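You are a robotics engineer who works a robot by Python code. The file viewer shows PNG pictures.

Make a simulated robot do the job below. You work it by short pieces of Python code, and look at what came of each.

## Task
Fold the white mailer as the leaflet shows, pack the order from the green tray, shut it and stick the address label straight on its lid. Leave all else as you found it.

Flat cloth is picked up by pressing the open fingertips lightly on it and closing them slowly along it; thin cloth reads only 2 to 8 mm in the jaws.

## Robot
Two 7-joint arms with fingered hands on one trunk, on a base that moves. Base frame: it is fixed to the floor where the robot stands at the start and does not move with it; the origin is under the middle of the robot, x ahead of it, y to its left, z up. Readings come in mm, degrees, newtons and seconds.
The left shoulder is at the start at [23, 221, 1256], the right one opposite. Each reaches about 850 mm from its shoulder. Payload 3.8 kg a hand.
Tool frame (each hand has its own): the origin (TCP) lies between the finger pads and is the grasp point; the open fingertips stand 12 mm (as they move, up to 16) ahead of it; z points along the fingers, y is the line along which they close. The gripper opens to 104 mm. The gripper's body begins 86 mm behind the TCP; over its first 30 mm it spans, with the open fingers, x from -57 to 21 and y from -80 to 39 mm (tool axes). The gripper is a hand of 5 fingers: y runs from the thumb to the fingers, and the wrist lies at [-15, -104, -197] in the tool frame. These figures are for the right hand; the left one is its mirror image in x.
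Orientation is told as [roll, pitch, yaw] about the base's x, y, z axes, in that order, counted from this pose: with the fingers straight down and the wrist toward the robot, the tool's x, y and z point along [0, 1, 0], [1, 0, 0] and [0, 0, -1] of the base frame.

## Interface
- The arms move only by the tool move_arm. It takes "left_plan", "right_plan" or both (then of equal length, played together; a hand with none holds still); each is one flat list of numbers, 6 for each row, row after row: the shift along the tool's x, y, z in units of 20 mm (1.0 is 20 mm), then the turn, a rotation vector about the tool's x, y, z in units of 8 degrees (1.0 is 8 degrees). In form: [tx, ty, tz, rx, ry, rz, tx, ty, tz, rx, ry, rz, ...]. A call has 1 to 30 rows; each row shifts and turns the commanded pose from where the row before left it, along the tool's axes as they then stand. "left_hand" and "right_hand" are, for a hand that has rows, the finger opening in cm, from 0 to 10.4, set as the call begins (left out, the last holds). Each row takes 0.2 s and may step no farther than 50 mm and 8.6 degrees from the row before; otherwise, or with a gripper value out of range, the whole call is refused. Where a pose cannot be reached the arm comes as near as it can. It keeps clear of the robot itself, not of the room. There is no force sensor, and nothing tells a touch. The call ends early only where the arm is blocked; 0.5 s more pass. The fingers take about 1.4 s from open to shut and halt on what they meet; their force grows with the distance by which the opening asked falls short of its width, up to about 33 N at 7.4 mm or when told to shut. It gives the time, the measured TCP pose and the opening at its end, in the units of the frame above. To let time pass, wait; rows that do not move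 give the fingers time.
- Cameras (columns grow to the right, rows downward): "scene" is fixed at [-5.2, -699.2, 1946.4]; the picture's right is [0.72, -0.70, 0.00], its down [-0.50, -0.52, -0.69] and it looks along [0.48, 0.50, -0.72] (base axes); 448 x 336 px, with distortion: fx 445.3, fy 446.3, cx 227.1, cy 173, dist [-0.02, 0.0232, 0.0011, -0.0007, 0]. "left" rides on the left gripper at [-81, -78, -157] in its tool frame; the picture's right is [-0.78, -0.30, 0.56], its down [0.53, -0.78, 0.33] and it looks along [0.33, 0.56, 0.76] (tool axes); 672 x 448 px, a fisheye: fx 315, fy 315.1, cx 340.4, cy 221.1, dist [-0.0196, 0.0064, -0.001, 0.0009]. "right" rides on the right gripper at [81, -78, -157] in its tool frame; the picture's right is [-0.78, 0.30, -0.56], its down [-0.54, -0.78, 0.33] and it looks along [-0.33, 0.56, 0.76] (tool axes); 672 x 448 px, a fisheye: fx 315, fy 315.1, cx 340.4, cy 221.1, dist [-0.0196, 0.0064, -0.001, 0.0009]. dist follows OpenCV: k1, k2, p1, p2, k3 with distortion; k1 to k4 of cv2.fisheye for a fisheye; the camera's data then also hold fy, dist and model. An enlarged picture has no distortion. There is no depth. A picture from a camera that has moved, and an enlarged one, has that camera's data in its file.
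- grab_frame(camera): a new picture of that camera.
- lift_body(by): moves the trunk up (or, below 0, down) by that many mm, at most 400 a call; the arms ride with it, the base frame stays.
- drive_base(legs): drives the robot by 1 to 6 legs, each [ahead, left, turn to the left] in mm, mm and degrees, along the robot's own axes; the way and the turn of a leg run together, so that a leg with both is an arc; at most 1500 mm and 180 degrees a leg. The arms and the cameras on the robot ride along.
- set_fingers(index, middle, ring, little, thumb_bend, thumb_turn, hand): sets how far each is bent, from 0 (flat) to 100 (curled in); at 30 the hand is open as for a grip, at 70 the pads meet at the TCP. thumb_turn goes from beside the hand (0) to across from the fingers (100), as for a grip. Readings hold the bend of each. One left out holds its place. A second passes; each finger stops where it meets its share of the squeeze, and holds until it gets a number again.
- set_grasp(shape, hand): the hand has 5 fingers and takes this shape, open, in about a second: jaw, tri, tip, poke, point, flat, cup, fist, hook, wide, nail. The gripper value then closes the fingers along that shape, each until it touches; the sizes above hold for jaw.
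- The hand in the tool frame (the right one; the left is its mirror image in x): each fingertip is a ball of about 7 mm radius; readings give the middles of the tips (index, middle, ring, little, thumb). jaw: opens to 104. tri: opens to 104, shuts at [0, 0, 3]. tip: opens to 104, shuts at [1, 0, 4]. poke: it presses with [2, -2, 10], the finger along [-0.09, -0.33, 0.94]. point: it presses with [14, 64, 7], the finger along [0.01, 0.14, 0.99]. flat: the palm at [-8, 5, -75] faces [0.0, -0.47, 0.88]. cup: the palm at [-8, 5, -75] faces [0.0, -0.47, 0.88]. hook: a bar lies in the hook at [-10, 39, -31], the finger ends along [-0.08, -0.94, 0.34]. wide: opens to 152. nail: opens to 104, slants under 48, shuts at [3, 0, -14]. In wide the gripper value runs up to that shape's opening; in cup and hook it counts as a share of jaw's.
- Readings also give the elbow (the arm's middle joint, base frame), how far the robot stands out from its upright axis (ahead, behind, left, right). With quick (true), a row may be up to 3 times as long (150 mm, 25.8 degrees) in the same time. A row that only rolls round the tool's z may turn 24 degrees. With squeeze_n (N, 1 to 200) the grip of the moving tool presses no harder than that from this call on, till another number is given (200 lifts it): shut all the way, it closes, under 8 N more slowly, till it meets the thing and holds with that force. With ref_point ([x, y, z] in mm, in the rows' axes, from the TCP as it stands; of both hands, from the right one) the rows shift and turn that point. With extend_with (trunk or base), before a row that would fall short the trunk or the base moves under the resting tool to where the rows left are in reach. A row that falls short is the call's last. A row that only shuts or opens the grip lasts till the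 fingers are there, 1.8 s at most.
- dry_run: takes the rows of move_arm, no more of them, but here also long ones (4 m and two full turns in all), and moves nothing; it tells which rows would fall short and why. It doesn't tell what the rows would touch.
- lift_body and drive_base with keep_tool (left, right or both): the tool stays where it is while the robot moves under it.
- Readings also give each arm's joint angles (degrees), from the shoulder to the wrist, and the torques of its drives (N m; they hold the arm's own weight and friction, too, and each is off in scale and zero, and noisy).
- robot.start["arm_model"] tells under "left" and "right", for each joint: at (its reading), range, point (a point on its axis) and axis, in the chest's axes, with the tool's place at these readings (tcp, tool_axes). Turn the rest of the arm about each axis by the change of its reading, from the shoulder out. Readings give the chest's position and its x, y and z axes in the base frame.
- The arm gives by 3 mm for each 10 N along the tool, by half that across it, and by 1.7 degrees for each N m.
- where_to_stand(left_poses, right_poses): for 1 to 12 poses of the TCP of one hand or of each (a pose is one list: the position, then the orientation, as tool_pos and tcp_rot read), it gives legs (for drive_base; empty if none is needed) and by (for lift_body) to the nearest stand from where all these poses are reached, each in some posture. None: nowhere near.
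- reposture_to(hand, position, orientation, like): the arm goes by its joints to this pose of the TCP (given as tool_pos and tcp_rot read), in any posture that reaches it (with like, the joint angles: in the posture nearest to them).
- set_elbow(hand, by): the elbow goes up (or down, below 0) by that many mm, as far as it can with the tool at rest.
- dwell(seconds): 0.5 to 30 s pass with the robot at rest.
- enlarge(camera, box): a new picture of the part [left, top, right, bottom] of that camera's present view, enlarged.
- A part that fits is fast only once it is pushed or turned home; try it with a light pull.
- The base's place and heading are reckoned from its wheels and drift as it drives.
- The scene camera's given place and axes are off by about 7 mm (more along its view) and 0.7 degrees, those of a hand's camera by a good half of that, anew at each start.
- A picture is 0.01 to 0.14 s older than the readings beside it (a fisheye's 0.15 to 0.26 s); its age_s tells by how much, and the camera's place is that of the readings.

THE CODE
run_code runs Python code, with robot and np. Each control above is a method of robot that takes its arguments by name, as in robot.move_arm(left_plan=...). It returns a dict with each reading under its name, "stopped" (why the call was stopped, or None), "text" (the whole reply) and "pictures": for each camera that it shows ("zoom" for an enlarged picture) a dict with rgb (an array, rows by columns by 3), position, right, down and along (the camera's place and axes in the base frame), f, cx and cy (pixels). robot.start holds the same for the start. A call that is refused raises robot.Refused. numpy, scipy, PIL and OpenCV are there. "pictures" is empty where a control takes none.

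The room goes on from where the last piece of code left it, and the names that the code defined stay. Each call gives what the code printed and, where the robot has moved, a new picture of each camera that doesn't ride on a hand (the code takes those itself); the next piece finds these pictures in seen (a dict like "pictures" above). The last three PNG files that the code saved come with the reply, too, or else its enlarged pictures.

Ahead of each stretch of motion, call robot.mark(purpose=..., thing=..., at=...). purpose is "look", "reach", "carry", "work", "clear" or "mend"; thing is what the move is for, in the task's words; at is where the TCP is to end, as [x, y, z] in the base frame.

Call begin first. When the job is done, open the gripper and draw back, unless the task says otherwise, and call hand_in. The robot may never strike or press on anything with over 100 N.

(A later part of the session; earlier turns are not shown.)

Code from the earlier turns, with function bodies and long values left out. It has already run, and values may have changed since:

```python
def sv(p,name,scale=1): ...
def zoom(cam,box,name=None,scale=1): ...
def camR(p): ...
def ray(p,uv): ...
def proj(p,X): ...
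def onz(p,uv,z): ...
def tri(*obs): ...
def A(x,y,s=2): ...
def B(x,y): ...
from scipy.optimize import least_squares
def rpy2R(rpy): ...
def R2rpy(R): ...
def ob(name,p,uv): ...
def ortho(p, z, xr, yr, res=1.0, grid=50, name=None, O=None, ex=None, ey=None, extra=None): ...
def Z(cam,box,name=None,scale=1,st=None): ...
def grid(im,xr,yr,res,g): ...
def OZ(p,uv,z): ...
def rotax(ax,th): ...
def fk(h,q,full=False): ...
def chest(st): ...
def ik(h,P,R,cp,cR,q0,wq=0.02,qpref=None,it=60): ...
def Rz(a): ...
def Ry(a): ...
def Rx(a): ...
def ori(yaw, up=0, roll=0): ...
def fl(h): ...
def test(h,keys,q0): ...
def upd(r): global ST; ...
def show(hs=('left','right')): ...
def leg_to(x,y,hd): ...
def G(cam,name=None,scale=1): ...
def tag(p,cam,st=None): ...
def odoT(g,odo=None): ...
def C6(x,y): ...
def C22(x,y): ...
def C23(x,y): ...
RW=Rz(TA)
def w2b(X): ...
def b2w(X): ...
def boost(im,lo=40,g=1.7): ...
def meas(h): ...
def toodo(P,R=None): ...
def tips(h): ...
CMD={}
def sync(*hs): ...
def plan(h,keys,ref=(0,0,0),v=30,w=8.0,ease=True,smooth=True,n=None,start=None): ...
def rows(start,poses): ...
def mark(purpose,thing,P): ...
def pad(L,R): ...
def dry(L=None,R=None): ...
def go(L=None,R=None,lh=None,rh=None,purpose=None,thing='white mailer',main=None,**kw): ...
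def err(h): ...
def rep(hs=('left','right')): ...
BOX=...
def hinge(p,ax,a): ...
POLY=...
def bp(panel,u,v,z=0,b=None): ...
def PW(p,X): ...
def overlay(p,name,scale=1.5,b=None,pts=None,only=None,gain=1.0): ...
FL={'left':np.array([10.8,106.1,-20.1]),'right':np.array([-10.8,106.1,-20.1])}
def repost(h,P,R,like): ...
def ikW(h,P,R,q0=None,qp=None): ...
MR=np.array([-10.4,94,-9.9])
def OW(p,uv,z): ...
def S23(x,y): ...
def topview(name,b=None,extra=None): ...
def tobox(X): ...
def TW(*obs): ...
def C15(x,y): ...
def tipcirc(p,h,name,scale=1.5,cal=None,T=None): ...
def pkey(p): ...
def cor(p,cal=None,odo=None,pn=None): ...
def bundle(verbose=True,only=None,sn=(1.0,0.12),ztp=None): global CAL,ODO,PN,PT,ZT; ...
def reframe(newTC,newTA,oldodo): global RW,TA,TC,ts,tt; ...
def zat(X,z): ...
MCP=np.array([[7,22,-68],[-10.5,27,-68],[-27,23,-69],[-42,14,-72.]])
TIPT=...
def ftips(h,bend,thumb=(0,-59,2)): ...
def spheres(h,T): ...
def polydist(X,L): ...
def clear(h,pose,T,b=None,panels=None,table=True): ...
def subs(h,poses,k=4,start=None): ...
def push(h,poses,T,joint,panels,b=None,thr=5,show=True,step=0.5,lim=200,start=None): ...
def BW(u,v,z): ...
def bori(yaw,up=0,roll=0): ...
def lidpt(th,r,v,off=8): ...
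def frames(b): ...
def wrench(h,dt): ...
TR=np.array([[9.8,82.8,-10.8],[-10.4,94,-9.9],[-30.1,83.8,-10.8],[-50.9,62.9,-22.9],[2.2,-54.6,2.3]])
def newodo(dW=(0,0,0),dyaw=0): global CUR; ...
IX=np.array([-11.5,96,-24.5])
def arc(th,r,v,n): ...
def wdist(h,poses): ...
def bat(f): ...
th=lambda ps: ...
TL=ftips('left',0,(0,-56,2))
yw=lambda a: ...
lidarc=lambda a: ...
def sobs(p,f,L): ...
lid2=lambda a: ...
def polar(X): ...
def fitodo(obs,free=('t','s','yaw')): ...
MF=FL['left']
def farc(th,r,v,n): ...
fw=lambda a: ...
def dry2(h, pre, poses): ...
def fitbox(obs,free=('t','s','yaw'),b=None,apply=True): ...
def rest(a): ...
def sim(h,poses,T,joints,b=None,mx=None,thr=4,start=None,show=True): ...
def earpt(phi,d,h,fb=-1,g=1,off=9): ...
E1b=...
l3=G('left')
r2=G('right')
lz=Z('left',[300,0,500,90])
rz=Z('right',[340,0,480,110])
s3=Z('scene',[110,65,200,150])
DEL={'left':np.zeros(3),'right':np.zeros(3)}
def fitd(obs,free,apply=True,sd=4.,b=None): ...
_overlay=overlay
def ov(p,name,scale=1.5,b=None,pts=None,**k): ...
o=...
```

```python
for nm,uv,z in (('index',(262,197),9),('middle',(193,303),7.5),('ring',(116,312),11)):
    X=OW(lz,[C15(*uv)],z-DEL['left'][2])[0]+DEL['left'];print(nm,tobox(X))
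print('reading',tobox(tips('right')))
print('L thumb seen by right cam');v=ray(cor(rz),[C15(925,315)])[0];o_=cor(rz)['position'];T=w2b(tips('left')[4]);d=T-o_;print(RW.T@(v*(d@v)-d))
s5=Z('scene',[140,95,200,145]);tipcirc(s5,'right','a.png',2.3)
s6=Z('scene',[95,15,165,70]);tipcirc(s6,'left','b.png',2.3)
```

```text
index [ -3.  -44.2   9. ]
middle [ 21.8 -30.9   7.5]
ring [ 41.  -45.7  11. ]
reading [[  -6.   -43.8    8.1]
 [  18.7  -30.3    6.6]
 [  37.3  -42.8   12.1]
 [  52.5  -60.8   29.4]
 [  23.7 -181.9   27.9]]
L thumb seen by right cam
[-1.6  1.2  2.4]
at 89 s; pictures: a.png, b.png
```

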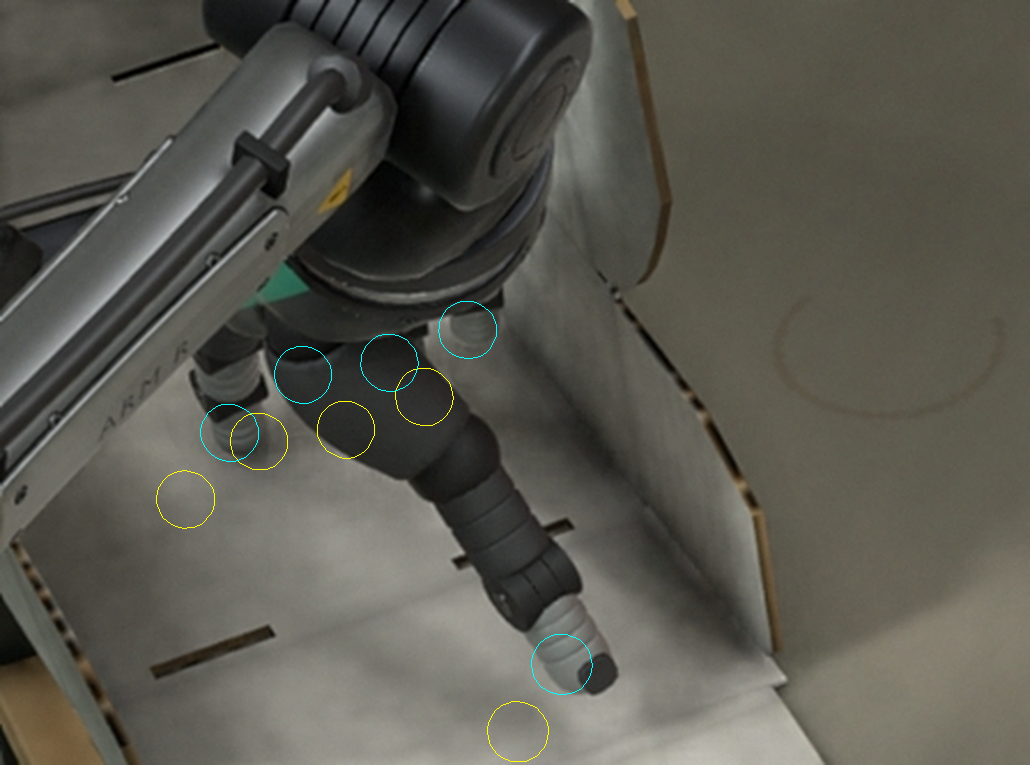

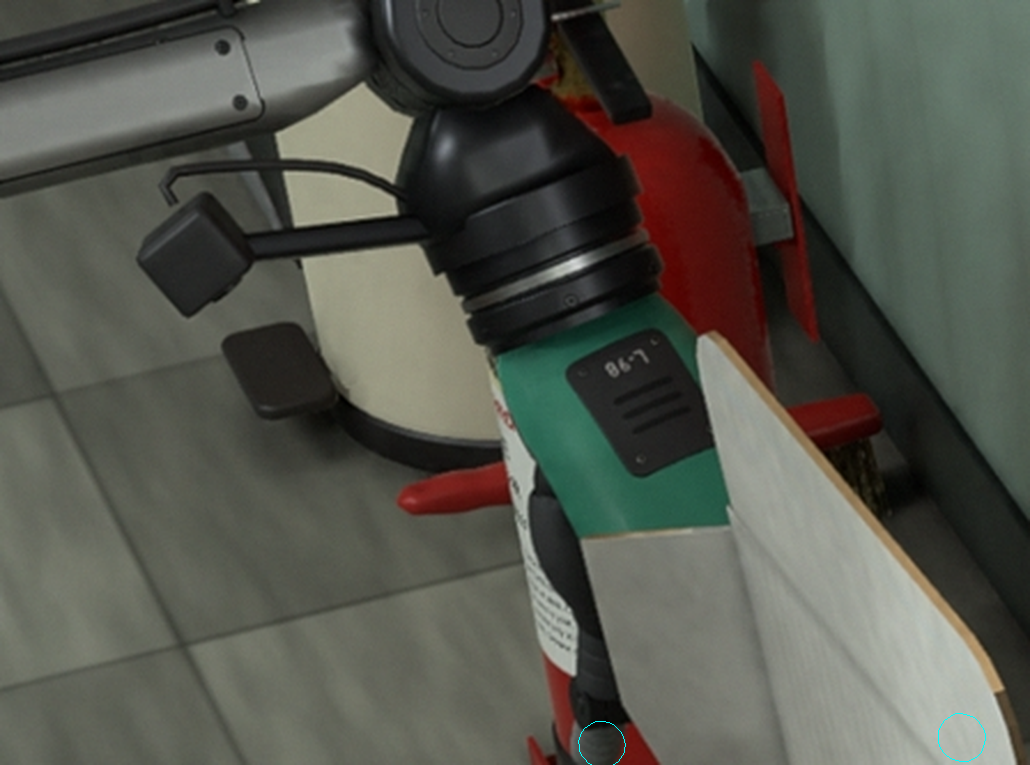

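```python
_fr2=frames
SC=0.994
def frames(b):
    F=_fr2(b);c=np.array([b['t'],b['s'],b.get('z',0)]);M=np.eye(4);M[:3,:3]*=SC;M[:3,3]=c*(1-SC)
    return {k:M@v for k,v in F.items()}
fitd(o,('t','s','yaw','F','B','eFL','lid','oL'))
for yaw,u_end,v_end in ((-68,-40,84),(-68,-40,80),(-72,-38,82),(-64,-40,76)):
    E2=plan('left',[(BW(89,164,36),bori(-78,6)),(BW(68,160,36),bori(-78,5)),(BW(40,150,36),bori(-76,4)),(BW(5,136,36),bori(-73,3)),(BW(-26,126,36),bori(yaw,3)),(BW(u_end+2,110,36),bori(yaw,3)),(BW(u_end,v_end,36),bori(yaw,3))],IX,v=20)
    print(yaw,u_end,v_end);b2,m2=sim('left',E2,TL,{'eFL':['eFL'],'eBL':['eBL']},mx={'eFL':141,'eBL':0},thr=6,show=(v_end==84));print(b2['eFL'],b2['eBL'],{k:v for k,v in clear('left',E2[-1],TL,b2).items() if v[0]<6})
```

```text
{'t': 54.9, 's': -103.3, 'yaw': 3.4, 'F': 81.9, 'B': 91.6, 'eFL': 93.3, 'lid': 2.3, 'oL': 0.8} hand offsets {'left': array([2.5, 3.2, 0.9]), 'right': array([ 1.5, -4.5, -0.9])} res [0.8 2.2 0.5 0.1 1.1 1.2 3.6 1.9 0.7 0.7 5.9 2.  0.5 0.7 1.1 1.1 0.4 0.7 2.  1.4 0.9 1.2 0.5 1.6 4.6 2.1 3.5 1.3 0.9 3.4 1.4 2.6 7.2 3.5 0.3]
-68 -40 84
0 {'eFL': 93, 'eBL': 0} {}
1 {'eFL': 93, 'eBL': 8} {'eBL': (0.4, 'index', [128, 184, -10])}
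2 {'eFL': 93, 'eBL': 28} {'eBL': (0.1, 'index', [108, 158, -8])}
3 {'eFL': 93, 'eBL': 50} {'eBL': (0.2, 'index', [109, 160, -8])}
4 {'eFL': 93, 'eBL': 66} {'eBL': (0.4, 'index', [109, 168, -8])}
5 {'eFL': 93, 'eBL': 77} {'eBL': (0.5, 'index', [110, 181, -9])}
6 {'eFL': 93, 'eBL': 82} {'eBL': (0.3, 'middle', [105, 172, -8])}
7 {'eFL': 93, 'eBL': 87} {'eBL': (0.1, 'middle', [105, 188, -7])}
8 {'eFL': 103, 'eBL': 86} {'eBL': (0.3, 'ring', [109, 182, -8]), 'eFL': (-0.0, 'index', [-102, 154, -8])}
9 {'eFL': 126, 'eBL': 101} {'eBL': (0.3, 'ring', [109, 183, -8]), 'eFL': (0.1, 'index', [-103, 156, -8])}
10 {'eFL': 136, 'eBL': 108} {'eBL': (0.3, 'ring', [109, 185, -8]), 'eFL': (0.2, 'index', [-103, 161, -8])}
136.30889114988256 108.5 {'eBL': (0.3, 'ring', [109, 185, -8]), 'eFL': (0.2, 'index', [-103, 161, -8])}
-68 -40 80
139.30889114988256 111.0 {'eBL': (0.1, 'ring', [109, 186, -8]), 'eFL': (0.1, 'index', [-103, 163, -8])}
-72 -38 82
136.30889114988256 113.0 {'eBL': (0.3, 'ring', [109, 184, -8]), 'eFL': (0.3, 'index', [-102, 164, -8])}
-64 -40 76
142.30889114988256 111.0 {'eBL': (0.0, 'ring', [109, 188, -7]), 'eFL': (0.3, 'index', [-103, 166, -8])}
at 89 s; pictures: none, as the robot has not moved
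```

```python
RG=np.array([32.8,98,-24.])
def at(X,R,ref,to): return (np.array(X)+R@(to-ref),R)
keys=[(BW(89,164,36),bori(-78,6)),(BW(68,160,36),bori(-78,5)),(BW(40,150,36),bori(-76,4)),(BW(5,134,36),bori(-73,3))]+[at(earpt(a,50,37,1),bori(-70,3),RG,IX) for a in (92,112,133)]
E2=plan('left',keys,IX,v=20)
b2,m2=sim('left',E2,TL,{'eFL':['eFL'],'eBL':['eBL']},mx={'eFL':141,'eBL':0},thr=7)
r=dry(E2)
if 'short' not in r['text']:
    go(L=E2+[E2[-1]],purpose='work');rep(['left'])
    BOX.update(eBL=132,eFL=b2['eFL'])
    r2=G('right');rz=Z('right',[380,0,540,130]);ov(rz,'a.png',1.5,gain=1.4,only=['base','F','eFL','B','eBL'])
    l3=G('left');ov(l3,'b.png',1.6,gain=1.3)
```

```text
0 {'eFL': 93, 'eBL': 0} {'eBL': (6.9, 'index', [125, 187, -16])}
1 {'eFL': 93, 'eBL': 9} {'eBL': (0.2, 'index', [128, 184, -10])}
2 {'eFL': 93, 'eBL': 32} {'eBL': (0.0, 'index', [108, 158, -8])}
3 {'eFL': 93, 'eBL': 54} {'eBL': (-0.0, 'index', [109, 162, -8])}
4 {'eFL': 93, 'eBL': 70} {'eBL': (0.4, 'index', [109, 172, -8])}
5 {'eFL': 93, 'eBL': 82} {'eBL': (0.3, 'index', [110, 185, -8])}
6 {'eFL': 93, 'eBL': 94} {'eBL': (0.4, 'middle', [106, 173, -8]), 'eFL': (2.1, 'index', [-100, 179, -10]), 'iL': (6.4, 'thumb', [-50, 266, 15])}
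7 {'eFL': 108, 'eBL': 108} {'eBL': (0.3, 'middle', [107, 180, -8]), 'eFL': (0.3, 'index', [-101, 174, -8])}
8 {'eFL': 122, 'eBL': 124} {'eBL': (0.2, 'middle', [107, 184, -8]), 'eFL': (0.2, 'index', [-101, 183, -8])}
9 {'eFL': 123, 'eBL': 133} {'eBL': (0.3, 'ring', [110, 162, -8]), 'eFL': (-0.0, 'index', [-103, 189, -7])}
dry 10 rows: every row is in reach
left fingertips at the last pose, as now bent (base frame): [[705.0, 540.0, 889.0], [729.0, 532.0, 882.0], [750.0, 541.0, 888.0], [768.0, 564.0, 902.0], [699.0, 670.0, 865.0]]
t 92.0 stopped None chest [209.0, 615.3, 1259.1]
left W [10.8 61.3 19. ] [ -0.1   2.8 -66.6] err [-1.5 -1.   0.9] [-0.2  0.   0. ] gap 123.5 bend [0.0, 0.0, 0.0, 0.0, 32.0, 100.0]
   q [21.1, 37.8, -24.9, 98.9, 65.1, -73.7, -43.2] tq [11.65, 3.23, 5.18, 4.87, 0.71, 0.98, -0.07]
   tipsW [[39.4, -37.5, 44.8], [64.5, -32.9, 34.6], [80.5, -16.0, 38.6], [90.8, 11.4, 52.9], [-8.9, 87.9, 15.7]]
at 92 s; pictures: scene, a.png, b.png
```

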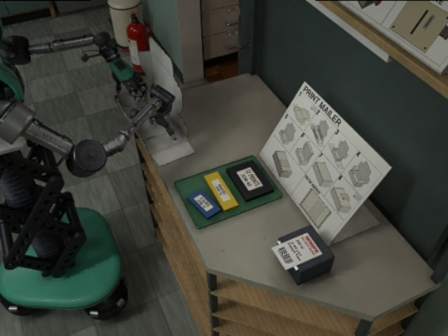

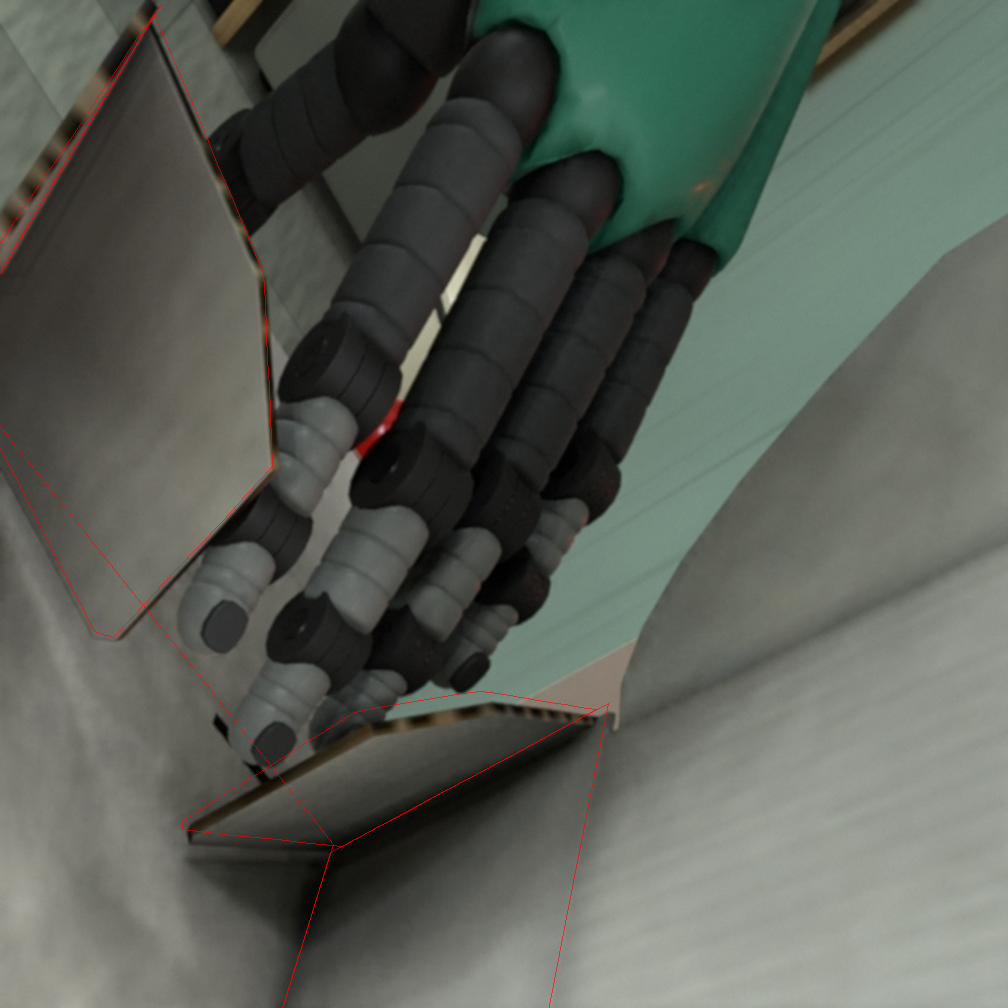

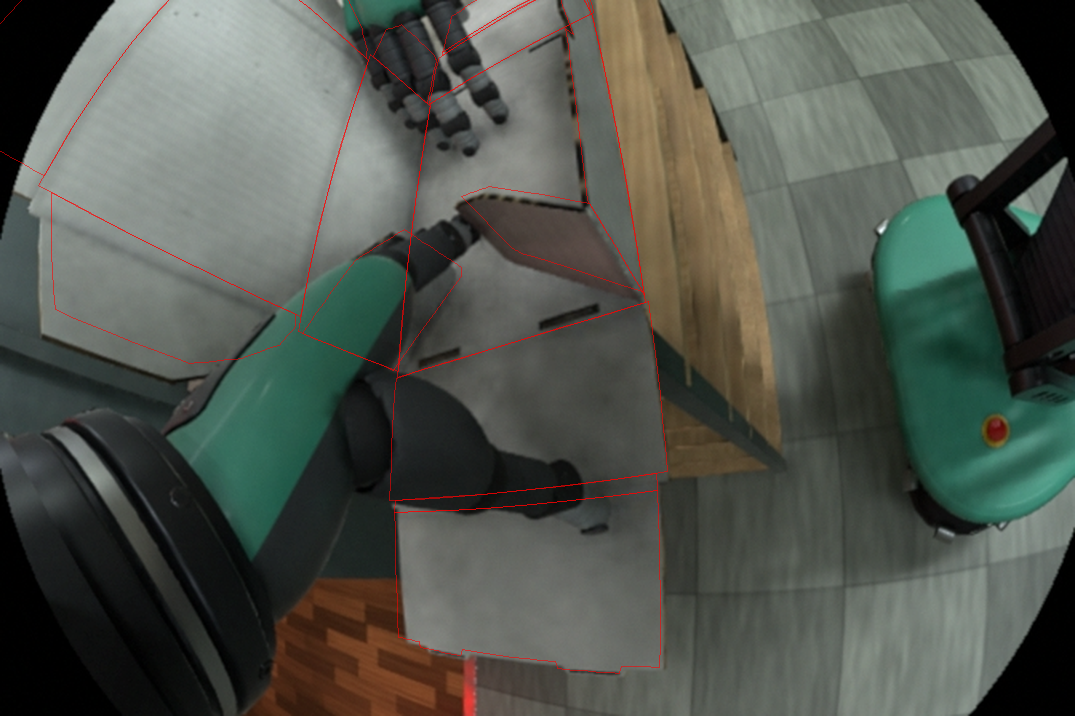

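```python
def paneldist(b,k1,ks):
    F=frames(b);L=np.array(POLY[k1]+[POLY[k1][0]],float);L=np.concatenate([np.linspace(L[i],L[i+1],25) for i in range(len(L)-1)])
    X=(F[k1]@np.c_[L,np.zeros(len(L)),np.ones(len(L))].T).T[:,:3]
    return min(polydist((X-F[k][:3,3])@F[k][:3,:3]/SC**2,POLY[k]).min() for k in ks)
BOX.update(eFL=92,eBL=90)
for Bv in (91,84,80,76,72,68):
    d=[min(paneldist(b,'iL',['wL','lid','B']),paneldist(b,'wL',['iL'])) for b in [dict(BOX,B=Bv,oL=o_,pL=a/2,iL=a/2) for o_,a in [(x,10) for x in range(50,91,3)]+[(90,x) for x in range(10,91,8)]]]
    print(Bv,round(min(d),1))
PV=(MR+np.array([-30.1,83.8,-10.8]))/2
Pc,Rc=CMD['right'];Pm,Rm=meas('right');ax=Rz(BOX['yaw'])@[0,1,0]
def rolled(P,R,a,dz=0):
    Q=rotax(ax,np.radians(a));c=P+R@PV;return (c+[0,0,dz]-Q@R@PV,Q@R)
for a in (0,10,15,20,24,28):
    ps=rolled(Pm,Rm,a);Bv=92
    while min(v[0] for v in clear('right',ps,TR,dict(BOX,B=Bv),['B','lid','wR','eBR','tuck'],False).values())<0: Bv-=0.5
    print(a,Bv,wdist('right',[ps]),{k:v for k,v in clear('right',ps,TR,dict(BOX,B=Bv),['B','lid','wR','eBR','tuck'],False).items() if v[0]<12},(ps[0]+TR@ps[1].T)[:,2])
```

```text
91 0.0
84 0.0
80 0.1
76 6.1
72 14.2
68 21.8
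0 92 [513] {'B': (9.3, 'little', [102, -61, 17])} [ 7.7  6.8 11.5 29.1 20.4]
10 89.0 [548] {'B': (7.6, 'little', [96, -61, 16]), 'lid': (5.1, 'palm', [163, -102, 21]), 'wR': (1.1, 'wrist', [268, -173, 39])} [12.9  8.5  9.8 23.9 24.9]
15 84.0 [566] {'B': (8.0, 'little', [92, -61, 16]), 'lid': (5.7, 'palm', [159, -102, 21]), 'wR': (0.8, 'wrist', [292, -192, 2])} [15.5  9.3  8.9 21.1 26.9]
20 76.0 [585] {'B': (8.7, 'little', [87, -61, 17]), 'lid': (10.0, 'palm', [153, -102, 26]), 'wR': (0.0, 'wrist', [288, -192, 14])} [18.1 10.2  8.  18.2 28.9]
24 70.5 [600] {'B': (8.6, 'little', [83, -61, 17]), 'lid': (11.7, 'palm', [149, -102, 27]), 'wR': (0.0, 'wrist', [284, -192, 19])} [20.1 10.9  7.4 15.9 30.3]
28 65.0 [616] {'B': (8.0, 'little', [79, -61, 16]), 'wR': (0.8, 'wrist', [281, -192, 24])} [22.  11.5  6.7 13.5 31.6]
at 92 s; pictures: none, as the robot has not moved
```

```python
rep()
pl=G('left','l.png',1.5); pr=G('right','r.png',1.5)
ps=G('scene','s.png',2)
print(TR,MR,TL,FL,MF,IX,RG,PV)
```

```text
t 92.0 stopped None chest [209.0, 615.3, 1259.1]
left W [10.8 61.3 19. ] [ -0.1   2.8 -66.6] err [-1.5 -1.   0.9] [-0.2  0.   0. ] gap 123.5 bend [0.0, 0.0, 0.0, 0.0, 32.0, 100.0]
   q [21.1, 37.8, -24.9, 98.9, 65.1, -73.7, -43.2] tq [11.65, 3.23, 5.18, 4.87, 0.71, 0.98, -0.07]
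   tipsW [[39.4, -37.5, 44.8], [64.5, -32.9, 34.6], [80.5, -16.0, 38.6], [90.8, 11.4, 52.9], [-8.9, 87.9, 15.7]]
right W [  67.6 -229.2   13. ] [-5.8 10.4 91.1] err [1.7 3.6 7.8] [ 3.6 -0.6 -0.2] gap 127.6 bend [15.0, 8.0, 13.0, 21.0, 33.0, 100.0]
   q [43.2, 28.1, -45.1, 80.1, 66.2, -77.1, -62.0] tq [6.79, 4.62, -2.28, 0.19, -1.78, -1.62, -0.13]
   tipsW [[51.3, -147.5, 8.2], [75.2, -132.6, 6.7], [94.6, -144.0, 12.2], [110.8, -161.0, 29.5], [89.2, -283.6, 28.0]]
[[  9.8  82.8 -10.8]
 [-10.4  94.   -9.9]
 [-30.1  83.8 -10.8]
 [-50.9  62.9 -22.9]
 [  2.2 -54.6   2.3]] [-10.4  94.   -9.9] [[-11.1  95.6 -24.3]
 [ 10.8 106.1 -20.1]
 [ 32.2  98.1 -23.6]
 [ 54.9  74.  -34. ]
 [ -0.  -56.    2. ]] {'left': array([ 10.8, 106.1, -20.1]), 'right': array([-10.8, 106.1, -20.1])} [ 10.8 106.1 -20.1] [-11.5  96.  -24.5] [ 32.8  98.  -24. ] [-20.2  88.9 -10.4]
at 92 s; pictures: l.png, r.png, s.png
```

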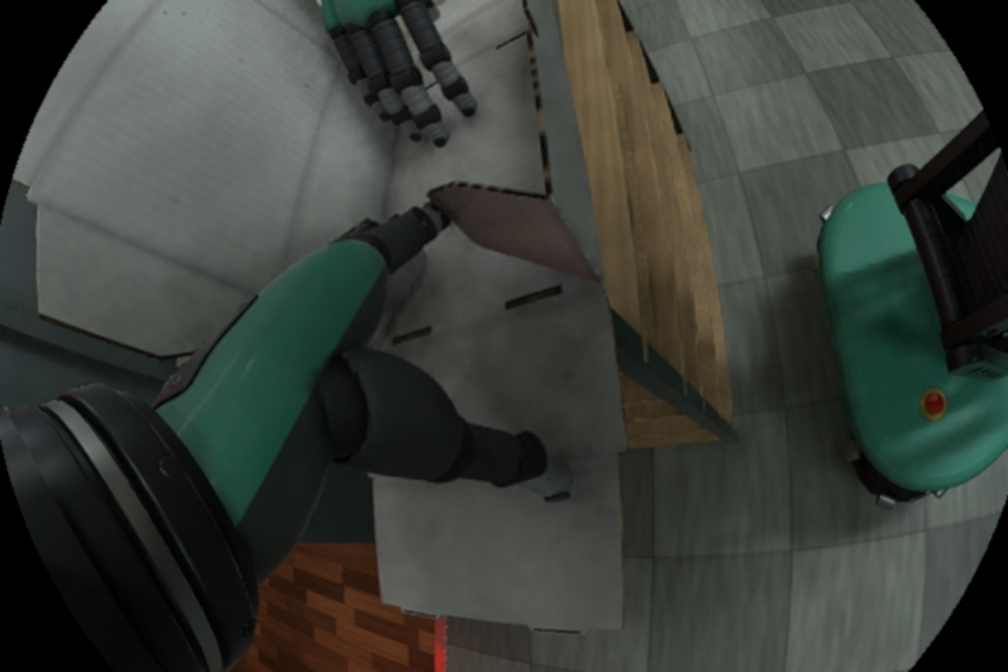

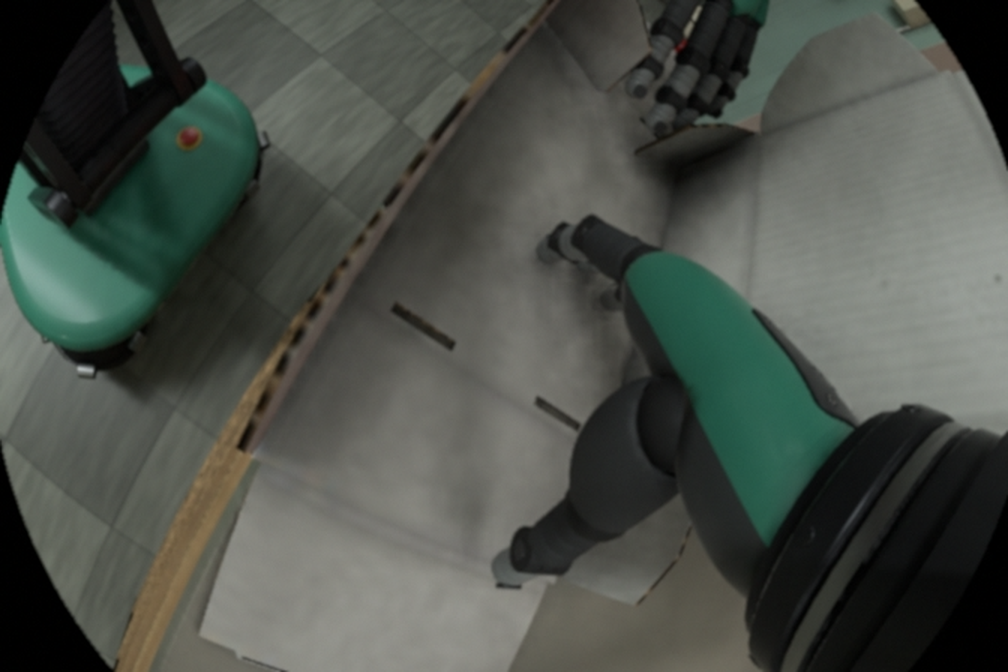

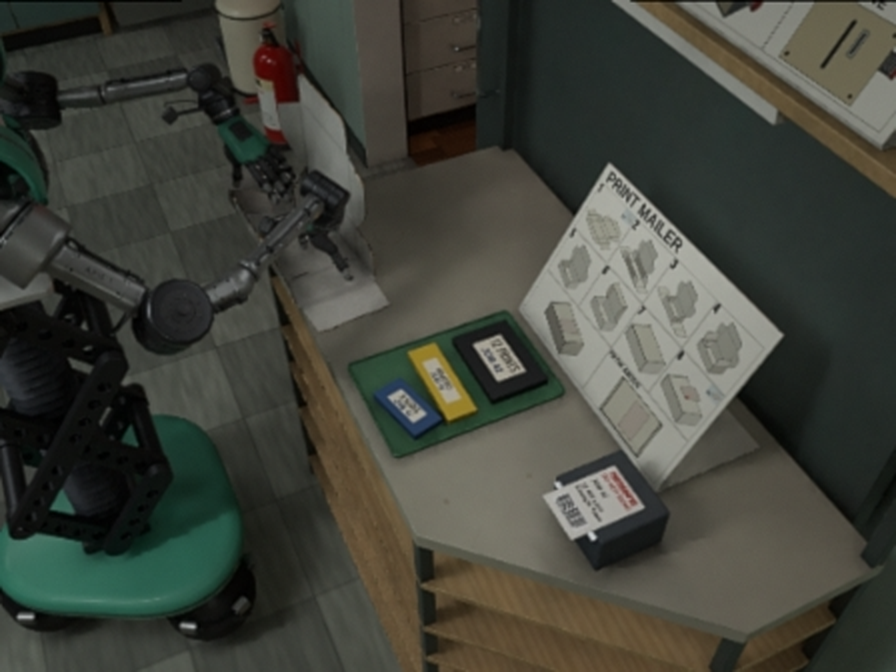

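```python
print(TIPT); print(MCP); print(DEL,SC)
print({k:np.round(b2w(v),1).tolist() for k,v in PT.items()})
```

```text
{0: [[11.1, 95.6, -24.3], [-10.8, 106.1, -20.1], [-32.2, 98.1, -23.6], [-54.9, 74, -34]], 12: [[9.8, 82, -10], [-10.4, 88.5, -6.5], [-30.1, 85, -11.5], [-52.5, 67, -27]], 30: [[6, 58.5, 3], [-11, 59, 4], [-28, 59, 0], [-43.5, 57, -19]], 70: [[6, 7, 4], [-11, 7, 4], [-27, 8, 0], [-42, 10, -12]]}
[[  7.   22.  -68. ]
 [-10.5  27.  -68. ]
 [-27.   23.  -69. ]
 [-42.   14.  -72. ]]
{'left': array([2.5, 3.2, 0.9]), 'right': array([ 1.5, -4.5, -0.9])} 0.994
{'prints lab1': [274.6, -521.8, 19.5], 'prints lab2': [274.2, -612.5, 19.9], 'prints lab3': [223.2, -612.6, 19.5], 'prints lab4': [223.8, -521.7, 19.0], 'prints c1': [300.3, -492.7, 18.2], 'prints c2': [298.6, -642.1, 19.0], 'prints c4': [199.4, -492.8, 18.2], 'neg1': [169.5, -487.0, 14.5], 'neg2': [169.6, -646.6, 13.8], 'neg3': [120.4, -647.4, 13.5], 'neg4': [120.7, -486.5, 13.0], 'sl1': [86.7, -534.3, 15.8], 'sl2': [112.8, -640.8, 15.2], 'sl3': [61.4, -653.2, 14.7], 'sl4': [35.3, -546.1, 14.6], 'blank': [166.5, -424.4, 1.4], 'leaf': [338.5, -469.0, 4.8], 'lidwing': [380.9, -414.0, 1.7], 'L1': [275.7, -864.9, 76.3], 'L2': [275.3, -940.8, 76.4], 'L3': [161.6, -941.1, 75.3], 'L4': [162.0, -864.6, 75.1], 'leafTR': [490.2, -889.6, 265.9], 'spot': [188.7, -782.9, -0.1], 'spot2': [58.7, -770.3, -0.0], 'tabc': [-3.2, -801.8, -0.4], 'fa1': [374.1, -772.4, 66.5], 'fa2': [373.1, -806.8, 67.1], 'fa3': [348.0, -806.6, 22.2], 'fa4': [347.4, -772.4, 22.6], 'stand': [530.8, -889.8, 3.1], 'wRf': [41.6, -368.8, 2.5], 'eFR1': [19.8, -275.7, 1.3], 'eBR': [250.0, -377.1, 1.8], 'sLf': [215.7, -41.5, 1.5], 'sLb': [288.0, -73.0, 1.6], 'sRf': [128.5, -242.9, 1.5], 'sRb': [200.2, -274.7, 1.6], 'wLf': [246.4, 101.6, 4.9], 'eFL1':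 [164.6, 57.9, 2.7], 'wLb': [372.1, 49.2, 5.2], 'cFL': [182.7, -24.3, 2.2], 'tabFL': [0.3, -0.9, -0.1], 'tabBL': [545.6, 1.6, -0.1], 'sLf2': [101.3, 18.2, 1.8], 'sLb2': [174.6, -8.1, 1.7], 'sRf2': [28.0, -188.8, 1.6], 'wLf2': [122.6, 167.3, 3.7], 'wLb2': [251.0, 122.6, 2.4], 'lwL2': [397.2, -29.5, 1.0], 'eBL2': [278.3, 32.6, 1.9], 'eFR2': [-77.5, -229.7, -3.2]}
at 92 s; pictures: none, as the robot has not moved
```

```python
print(ax, np.round(tobox(tips('left')),1).tolist())
PR0,RR0=CMD['right']
PRm,RRm=meas('right')
for a in (0,8,12,16,20,24):
    ps=[rolled(PRm,RRm,x) for x in np.linspace(0,a,6)[1:]]
    b=dict(BOX)
    while True:
        o=clear('right',ps[-1],TR,b,['B','lid','tuck'],False)
        if min(v[0] for v in o.values())>=0: break
        b['B']-=0.5
    print(a,b['B'],o,wdist('right',[rolled(PR0,RR0,a)]))
X0=CMD['left'][0]+CMD['left'][1]@MF
print(tobox(X0))
Rl=bori(-75,-10)
Lp=plan('left',[(BW(-2,130,38),None),(BW(-4,235,32),bori(-73,-4)),(BW(-4,282,10),Rl),(BW(-4,280,-16),Rl),(BW(-2,240,-24),Rl)],MF,v=34)
print(len(Lp),wdist('left',Lp))
b=dict(BOX,eBL=120)
for i,ps in enumerate(Lp):
    print(i,np.round(tobox(ps[0]+ps[1]@MF)),{k:v for k,v in clear('left',ps,TL,BOX).items() if v[0]<8})
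dry(L=Lp)
```

```text
[-0.1  1.   0. ] [[-11.6, 66.6, 44.8], [13.8, 69.8, 34.6], [30.7, 85.7, 38.6], [42.7, 112.4, 52.9], [-52.3, 194.7, 15.7]]
0 91.58621111393367 {'B': (9.5, 'little', [102, -61, 18]), 'lid': (15.2, 'palm', [168, -102, 31]), 'tuck': (57.1, 'wrist', [303, -192, 29])} [515]
8 91.58621111393367 {'B': (7.1, 'little', [98, -61, 15]), 'lid': (3.9, 'palm', [164, -102, 20]), 'tuck': (44.1, 'wrist', [254, -163, 38])} [545]
12 90.08621111393367 {'B': (5.6, 'little', [128, -74, 16]), 'lid': (0.7, 'palm', [162, -102, 16]), 'tuck': (41.8, 'wrist', [268, -173, 29])} [560]
16 86.58621111393367 {'B': (5.5, 'little', [125, -74, 16]), 'lid': (0.5, 'palm', [159, -102, 16]), 'tuck': (42.3, 'wrist', [265, -173, 28])} [575]
20 83.08621111393367 {'B': (3.3, 'palm', [155, -102, 16]), 'lid': (0.1, 'palm', [165, -110, 16]), 'tuck': (42.9, 'wrist', [262, -173, 26])} [591]
24 79.08621111393367 {'B': (1.9, 'palm', [152, -102, 16]), 'lid': (0.2, 'palm', [162, -110, 16]), 'tuck': (44.1, 'wrist', [258, -173, 27])} [607]
[14.1 71.  32.7]
10 [445 441 448 463 482 505 535 559 556 549]
0 [ 8. 87. 35.] {'eBL': (-8.2, 'ring', [122, 165, -1]), 'eFL': (-8.4, 'index', [-119, 172, 1])}
1 [ -0. 117.  38.] {'eBL': (-3.5, 'middle', [112, 186, -4]), 'eFL': (0.0, 'index', [-107, 167, -8])}
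2 [ -3. 149.  38.] {}
3 [ -4. 180.  37.] {}
4 [ -4. 212.  34.] {}
5 [ -4. 243.  30.] {}
6 [ -4. 273.  20.] {}
7 [ -4. 279.  -9.] {}
8 [ -3. 256. -23.] {}
9 [ -2. 239. -24.] {'iL': (4.7, 'index', [-32, 271, -13])}
dry 10 rows: every row is in reach
left fingertips at the last pose, as now bent (base frame): [[733.0, 706.0, 835.0], [757.0, 697.0, 826.0], [779.0, 706.0, 829.0], [799.0, 730.0, 838.0], [739.0, 830.0, 777.0]]
at 92 s; pictures: scene
```

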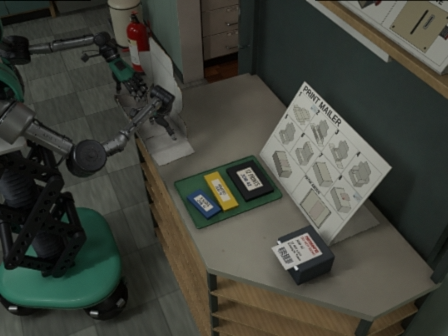

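```python
Lp=plan('left',[(BW(-2,130,38),None),(BW(-4,235,32),bori(-73,-4)),(BW(-4,285,10),Rl),(BW(-4,284,-18),Rl),(BW(-2,240,-25),Rl)],MF,v=28)
n=len(Lp)
aa=np.r_[np.zeros(3),20*(1-np.cos(np.linspace(0,np.pi,n-2)[1:]))/2]
Rp=[rolled(PR0,RR0,a) for a in aa]
print(n,len(Rp))
for i,ps in enumerate(Lp):
    print(i,np.round(tobox(ps[0]+ps[1]@MF)),{k:v for k,v in clear('left',ps,TL,BOX).items() if v[0]<8})
r=go(L=Lp,R=Rp,purpose='reach',thing='left side wall of the white mailer',main='left')
rep()
pl=G('left','l.png',1.5); pr=G('right','r.png',1.5)
ps=Z('scene',[95,25,225,175],'s.png',1.5)
```

```text
12 12
0 [ 9. 85. 35.] {'eBL': (-7.0, 'ring', [122, 165, 2]), 'eFL': (-9.1, 'index', [-122, 172, -1])}
1 [  1. 110.  37.] {'eBL': (-6.1, 'middle', [115, 186, -1]), 'eFL': (-7.3, 'index', [-106, 169, -1])}
2 [ -2. 136.  38.] {}
3 [ -4. 163.  37.] {}
4 [ -4. 189.  36.] {}
5 [ -4. 216.  34.] {}
6 [ -4. 242.  31.] {}
7 [ -4. 268.  23.] {}
8 [ -4. 283.   5.] {}
9 [ -4. 279. -20.] {}
10 [ -3. 253. -25.] {}
11 [ -2. 239. -25.] {'iL': (5.6, 'index', [-32, 271, -14])}
t 94.9 stopped None chest [208.5, 615.3, 1259.1]
left W [ -5.1 226.8 -65.7] [ -0.1 -10.4 -71.6] err [-1.7 -0.3 -2.5] [-0.4 -0.   0. ] gap 119.1 bend [0.0, 0.0, 1.0, 0.0, 32.0, 100.0]
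   q [14.8, 41.2, -9.5, 66.9, 91.5, -75.7, -91.9] tq [9.85, 8.67, 5.36, 3.62, 1.02, 0.17, -0.1]
   tipsW [[12.5, 137.1, -23.3], [36.9, 134.1, -27.5], [54.8, 150.7, -24.2], [67.1, 179.4, -15.0], [-22.0, 253.5, -76.3]]
right W [  73.9 -230.    19.6] [14.2 10.3 96.2] err [3.4 2.5 7.4] [ 3.6 -0.8  0.1] gap 127.6 bend [15.0, 9.0, 12.0, 21.0, 33.0, 100.0]
   q [56.5, 15.0, -46.2, 48.7, 73.0, -92.4, -69.0] tq [9.94, 0.92, -2.4, 0.99, -2.05, -0.06, 0.23]
   tipsW [[54.6, -148.9, 19.3], [76.7, -137.3, 8.1], [98.6, -143.6, 8.9], [118.1, -160.6, 19.5], [100.8, -283.5, 27.3]]
at 95 s; pictures: scene, l.png, r.png, s.png
```

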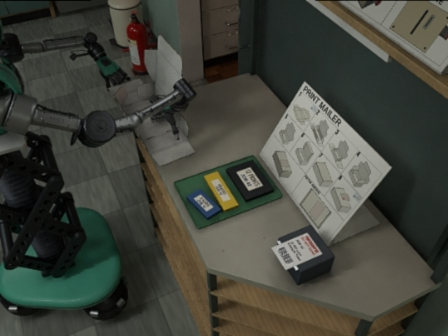

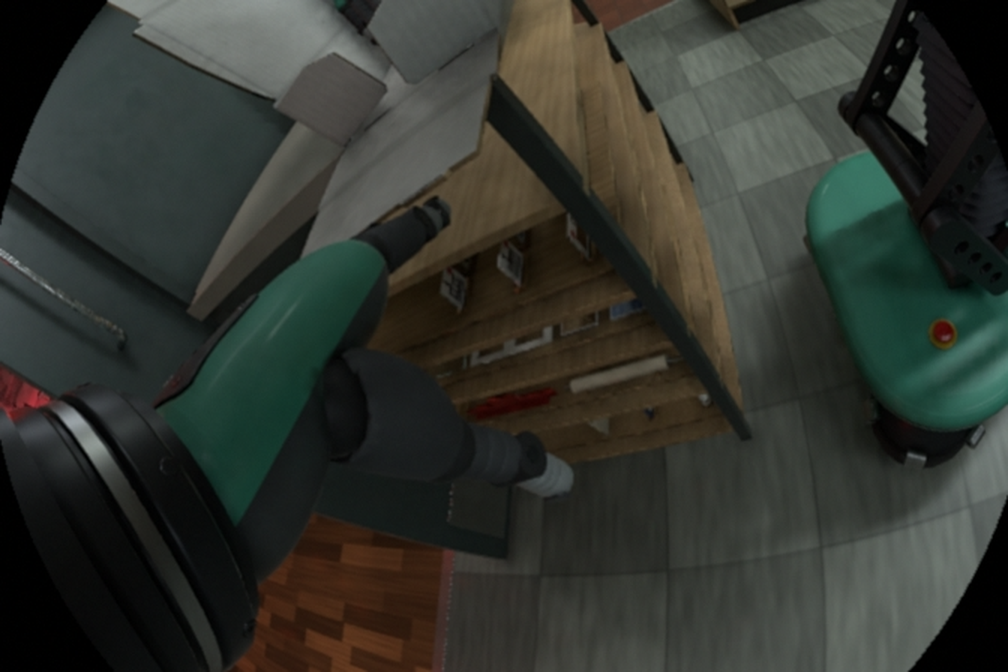

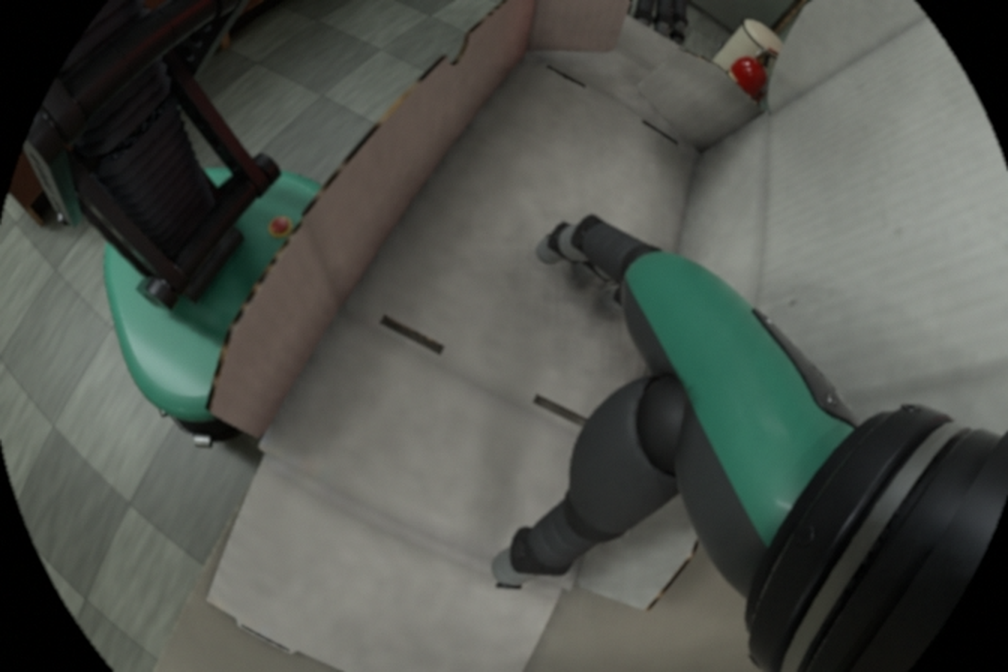

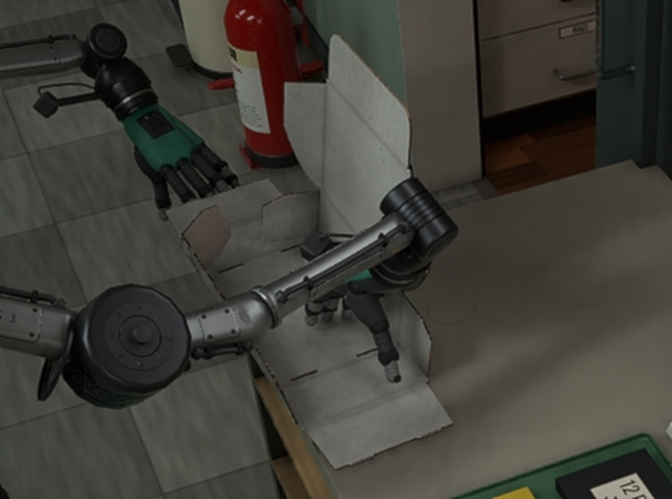

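```python
b=dict(BOX,B=78)
ov(pl,'l.png',1.5,b=b,gain=1.3); ov(pr,'r.png',1.5,b=b,gain=1.3)
ps2=Z('scene',[120,30,190,130],None)
ov(ps2,'s.png',2,b=b,gain=1.5)
```

```text
at 95 s; pictures: l.png, r.png, s.png
```

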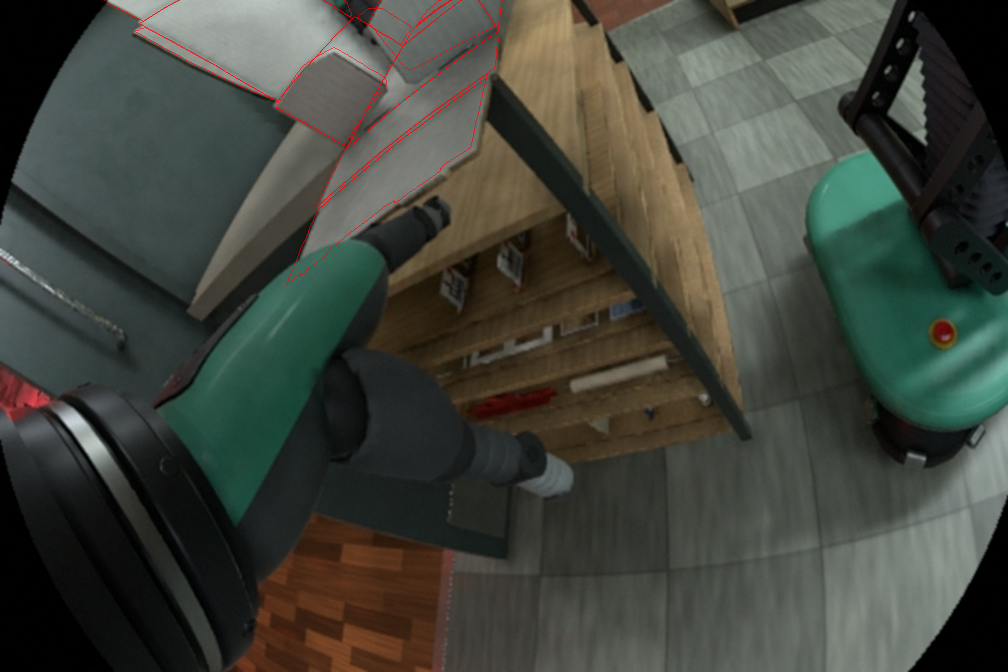

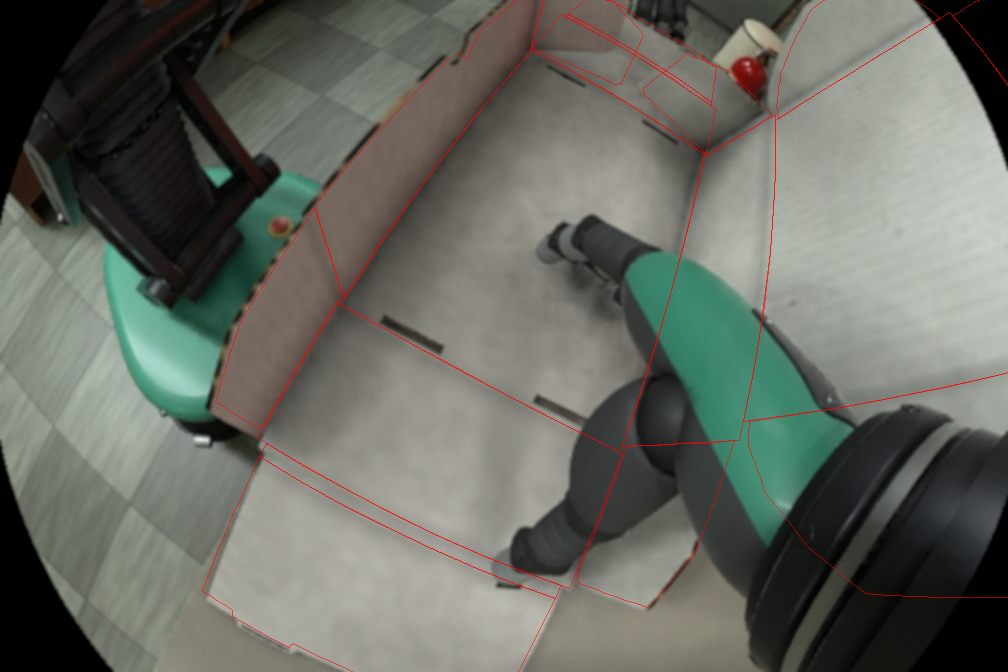

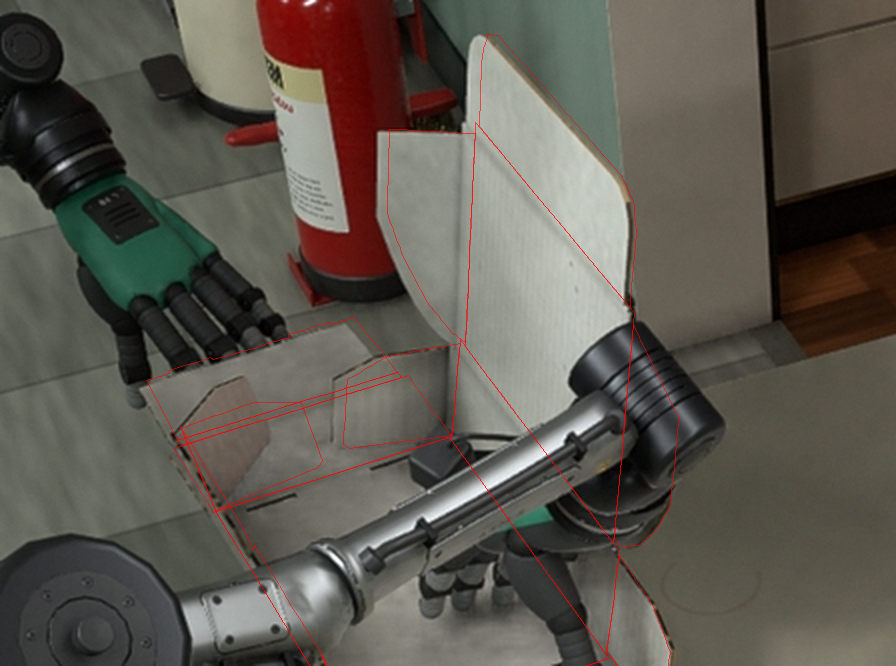

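```python
z1=Z('scene',[125,65,185,125],'s.png',1.5)
z2=Z('right',[330,0,530,130],'r.png',1.5)
z3=Z('left',[150,0,360,150],'l.png',1.5)
print(z1['rgb'].shape,z2['rgb'].shape,z3['rgb'].shape)
```

```text
(333, 448, 3) (672, 672, 3) (672, 672, 3)
at 95 s; pictures: s.png, r.png, l.png
```

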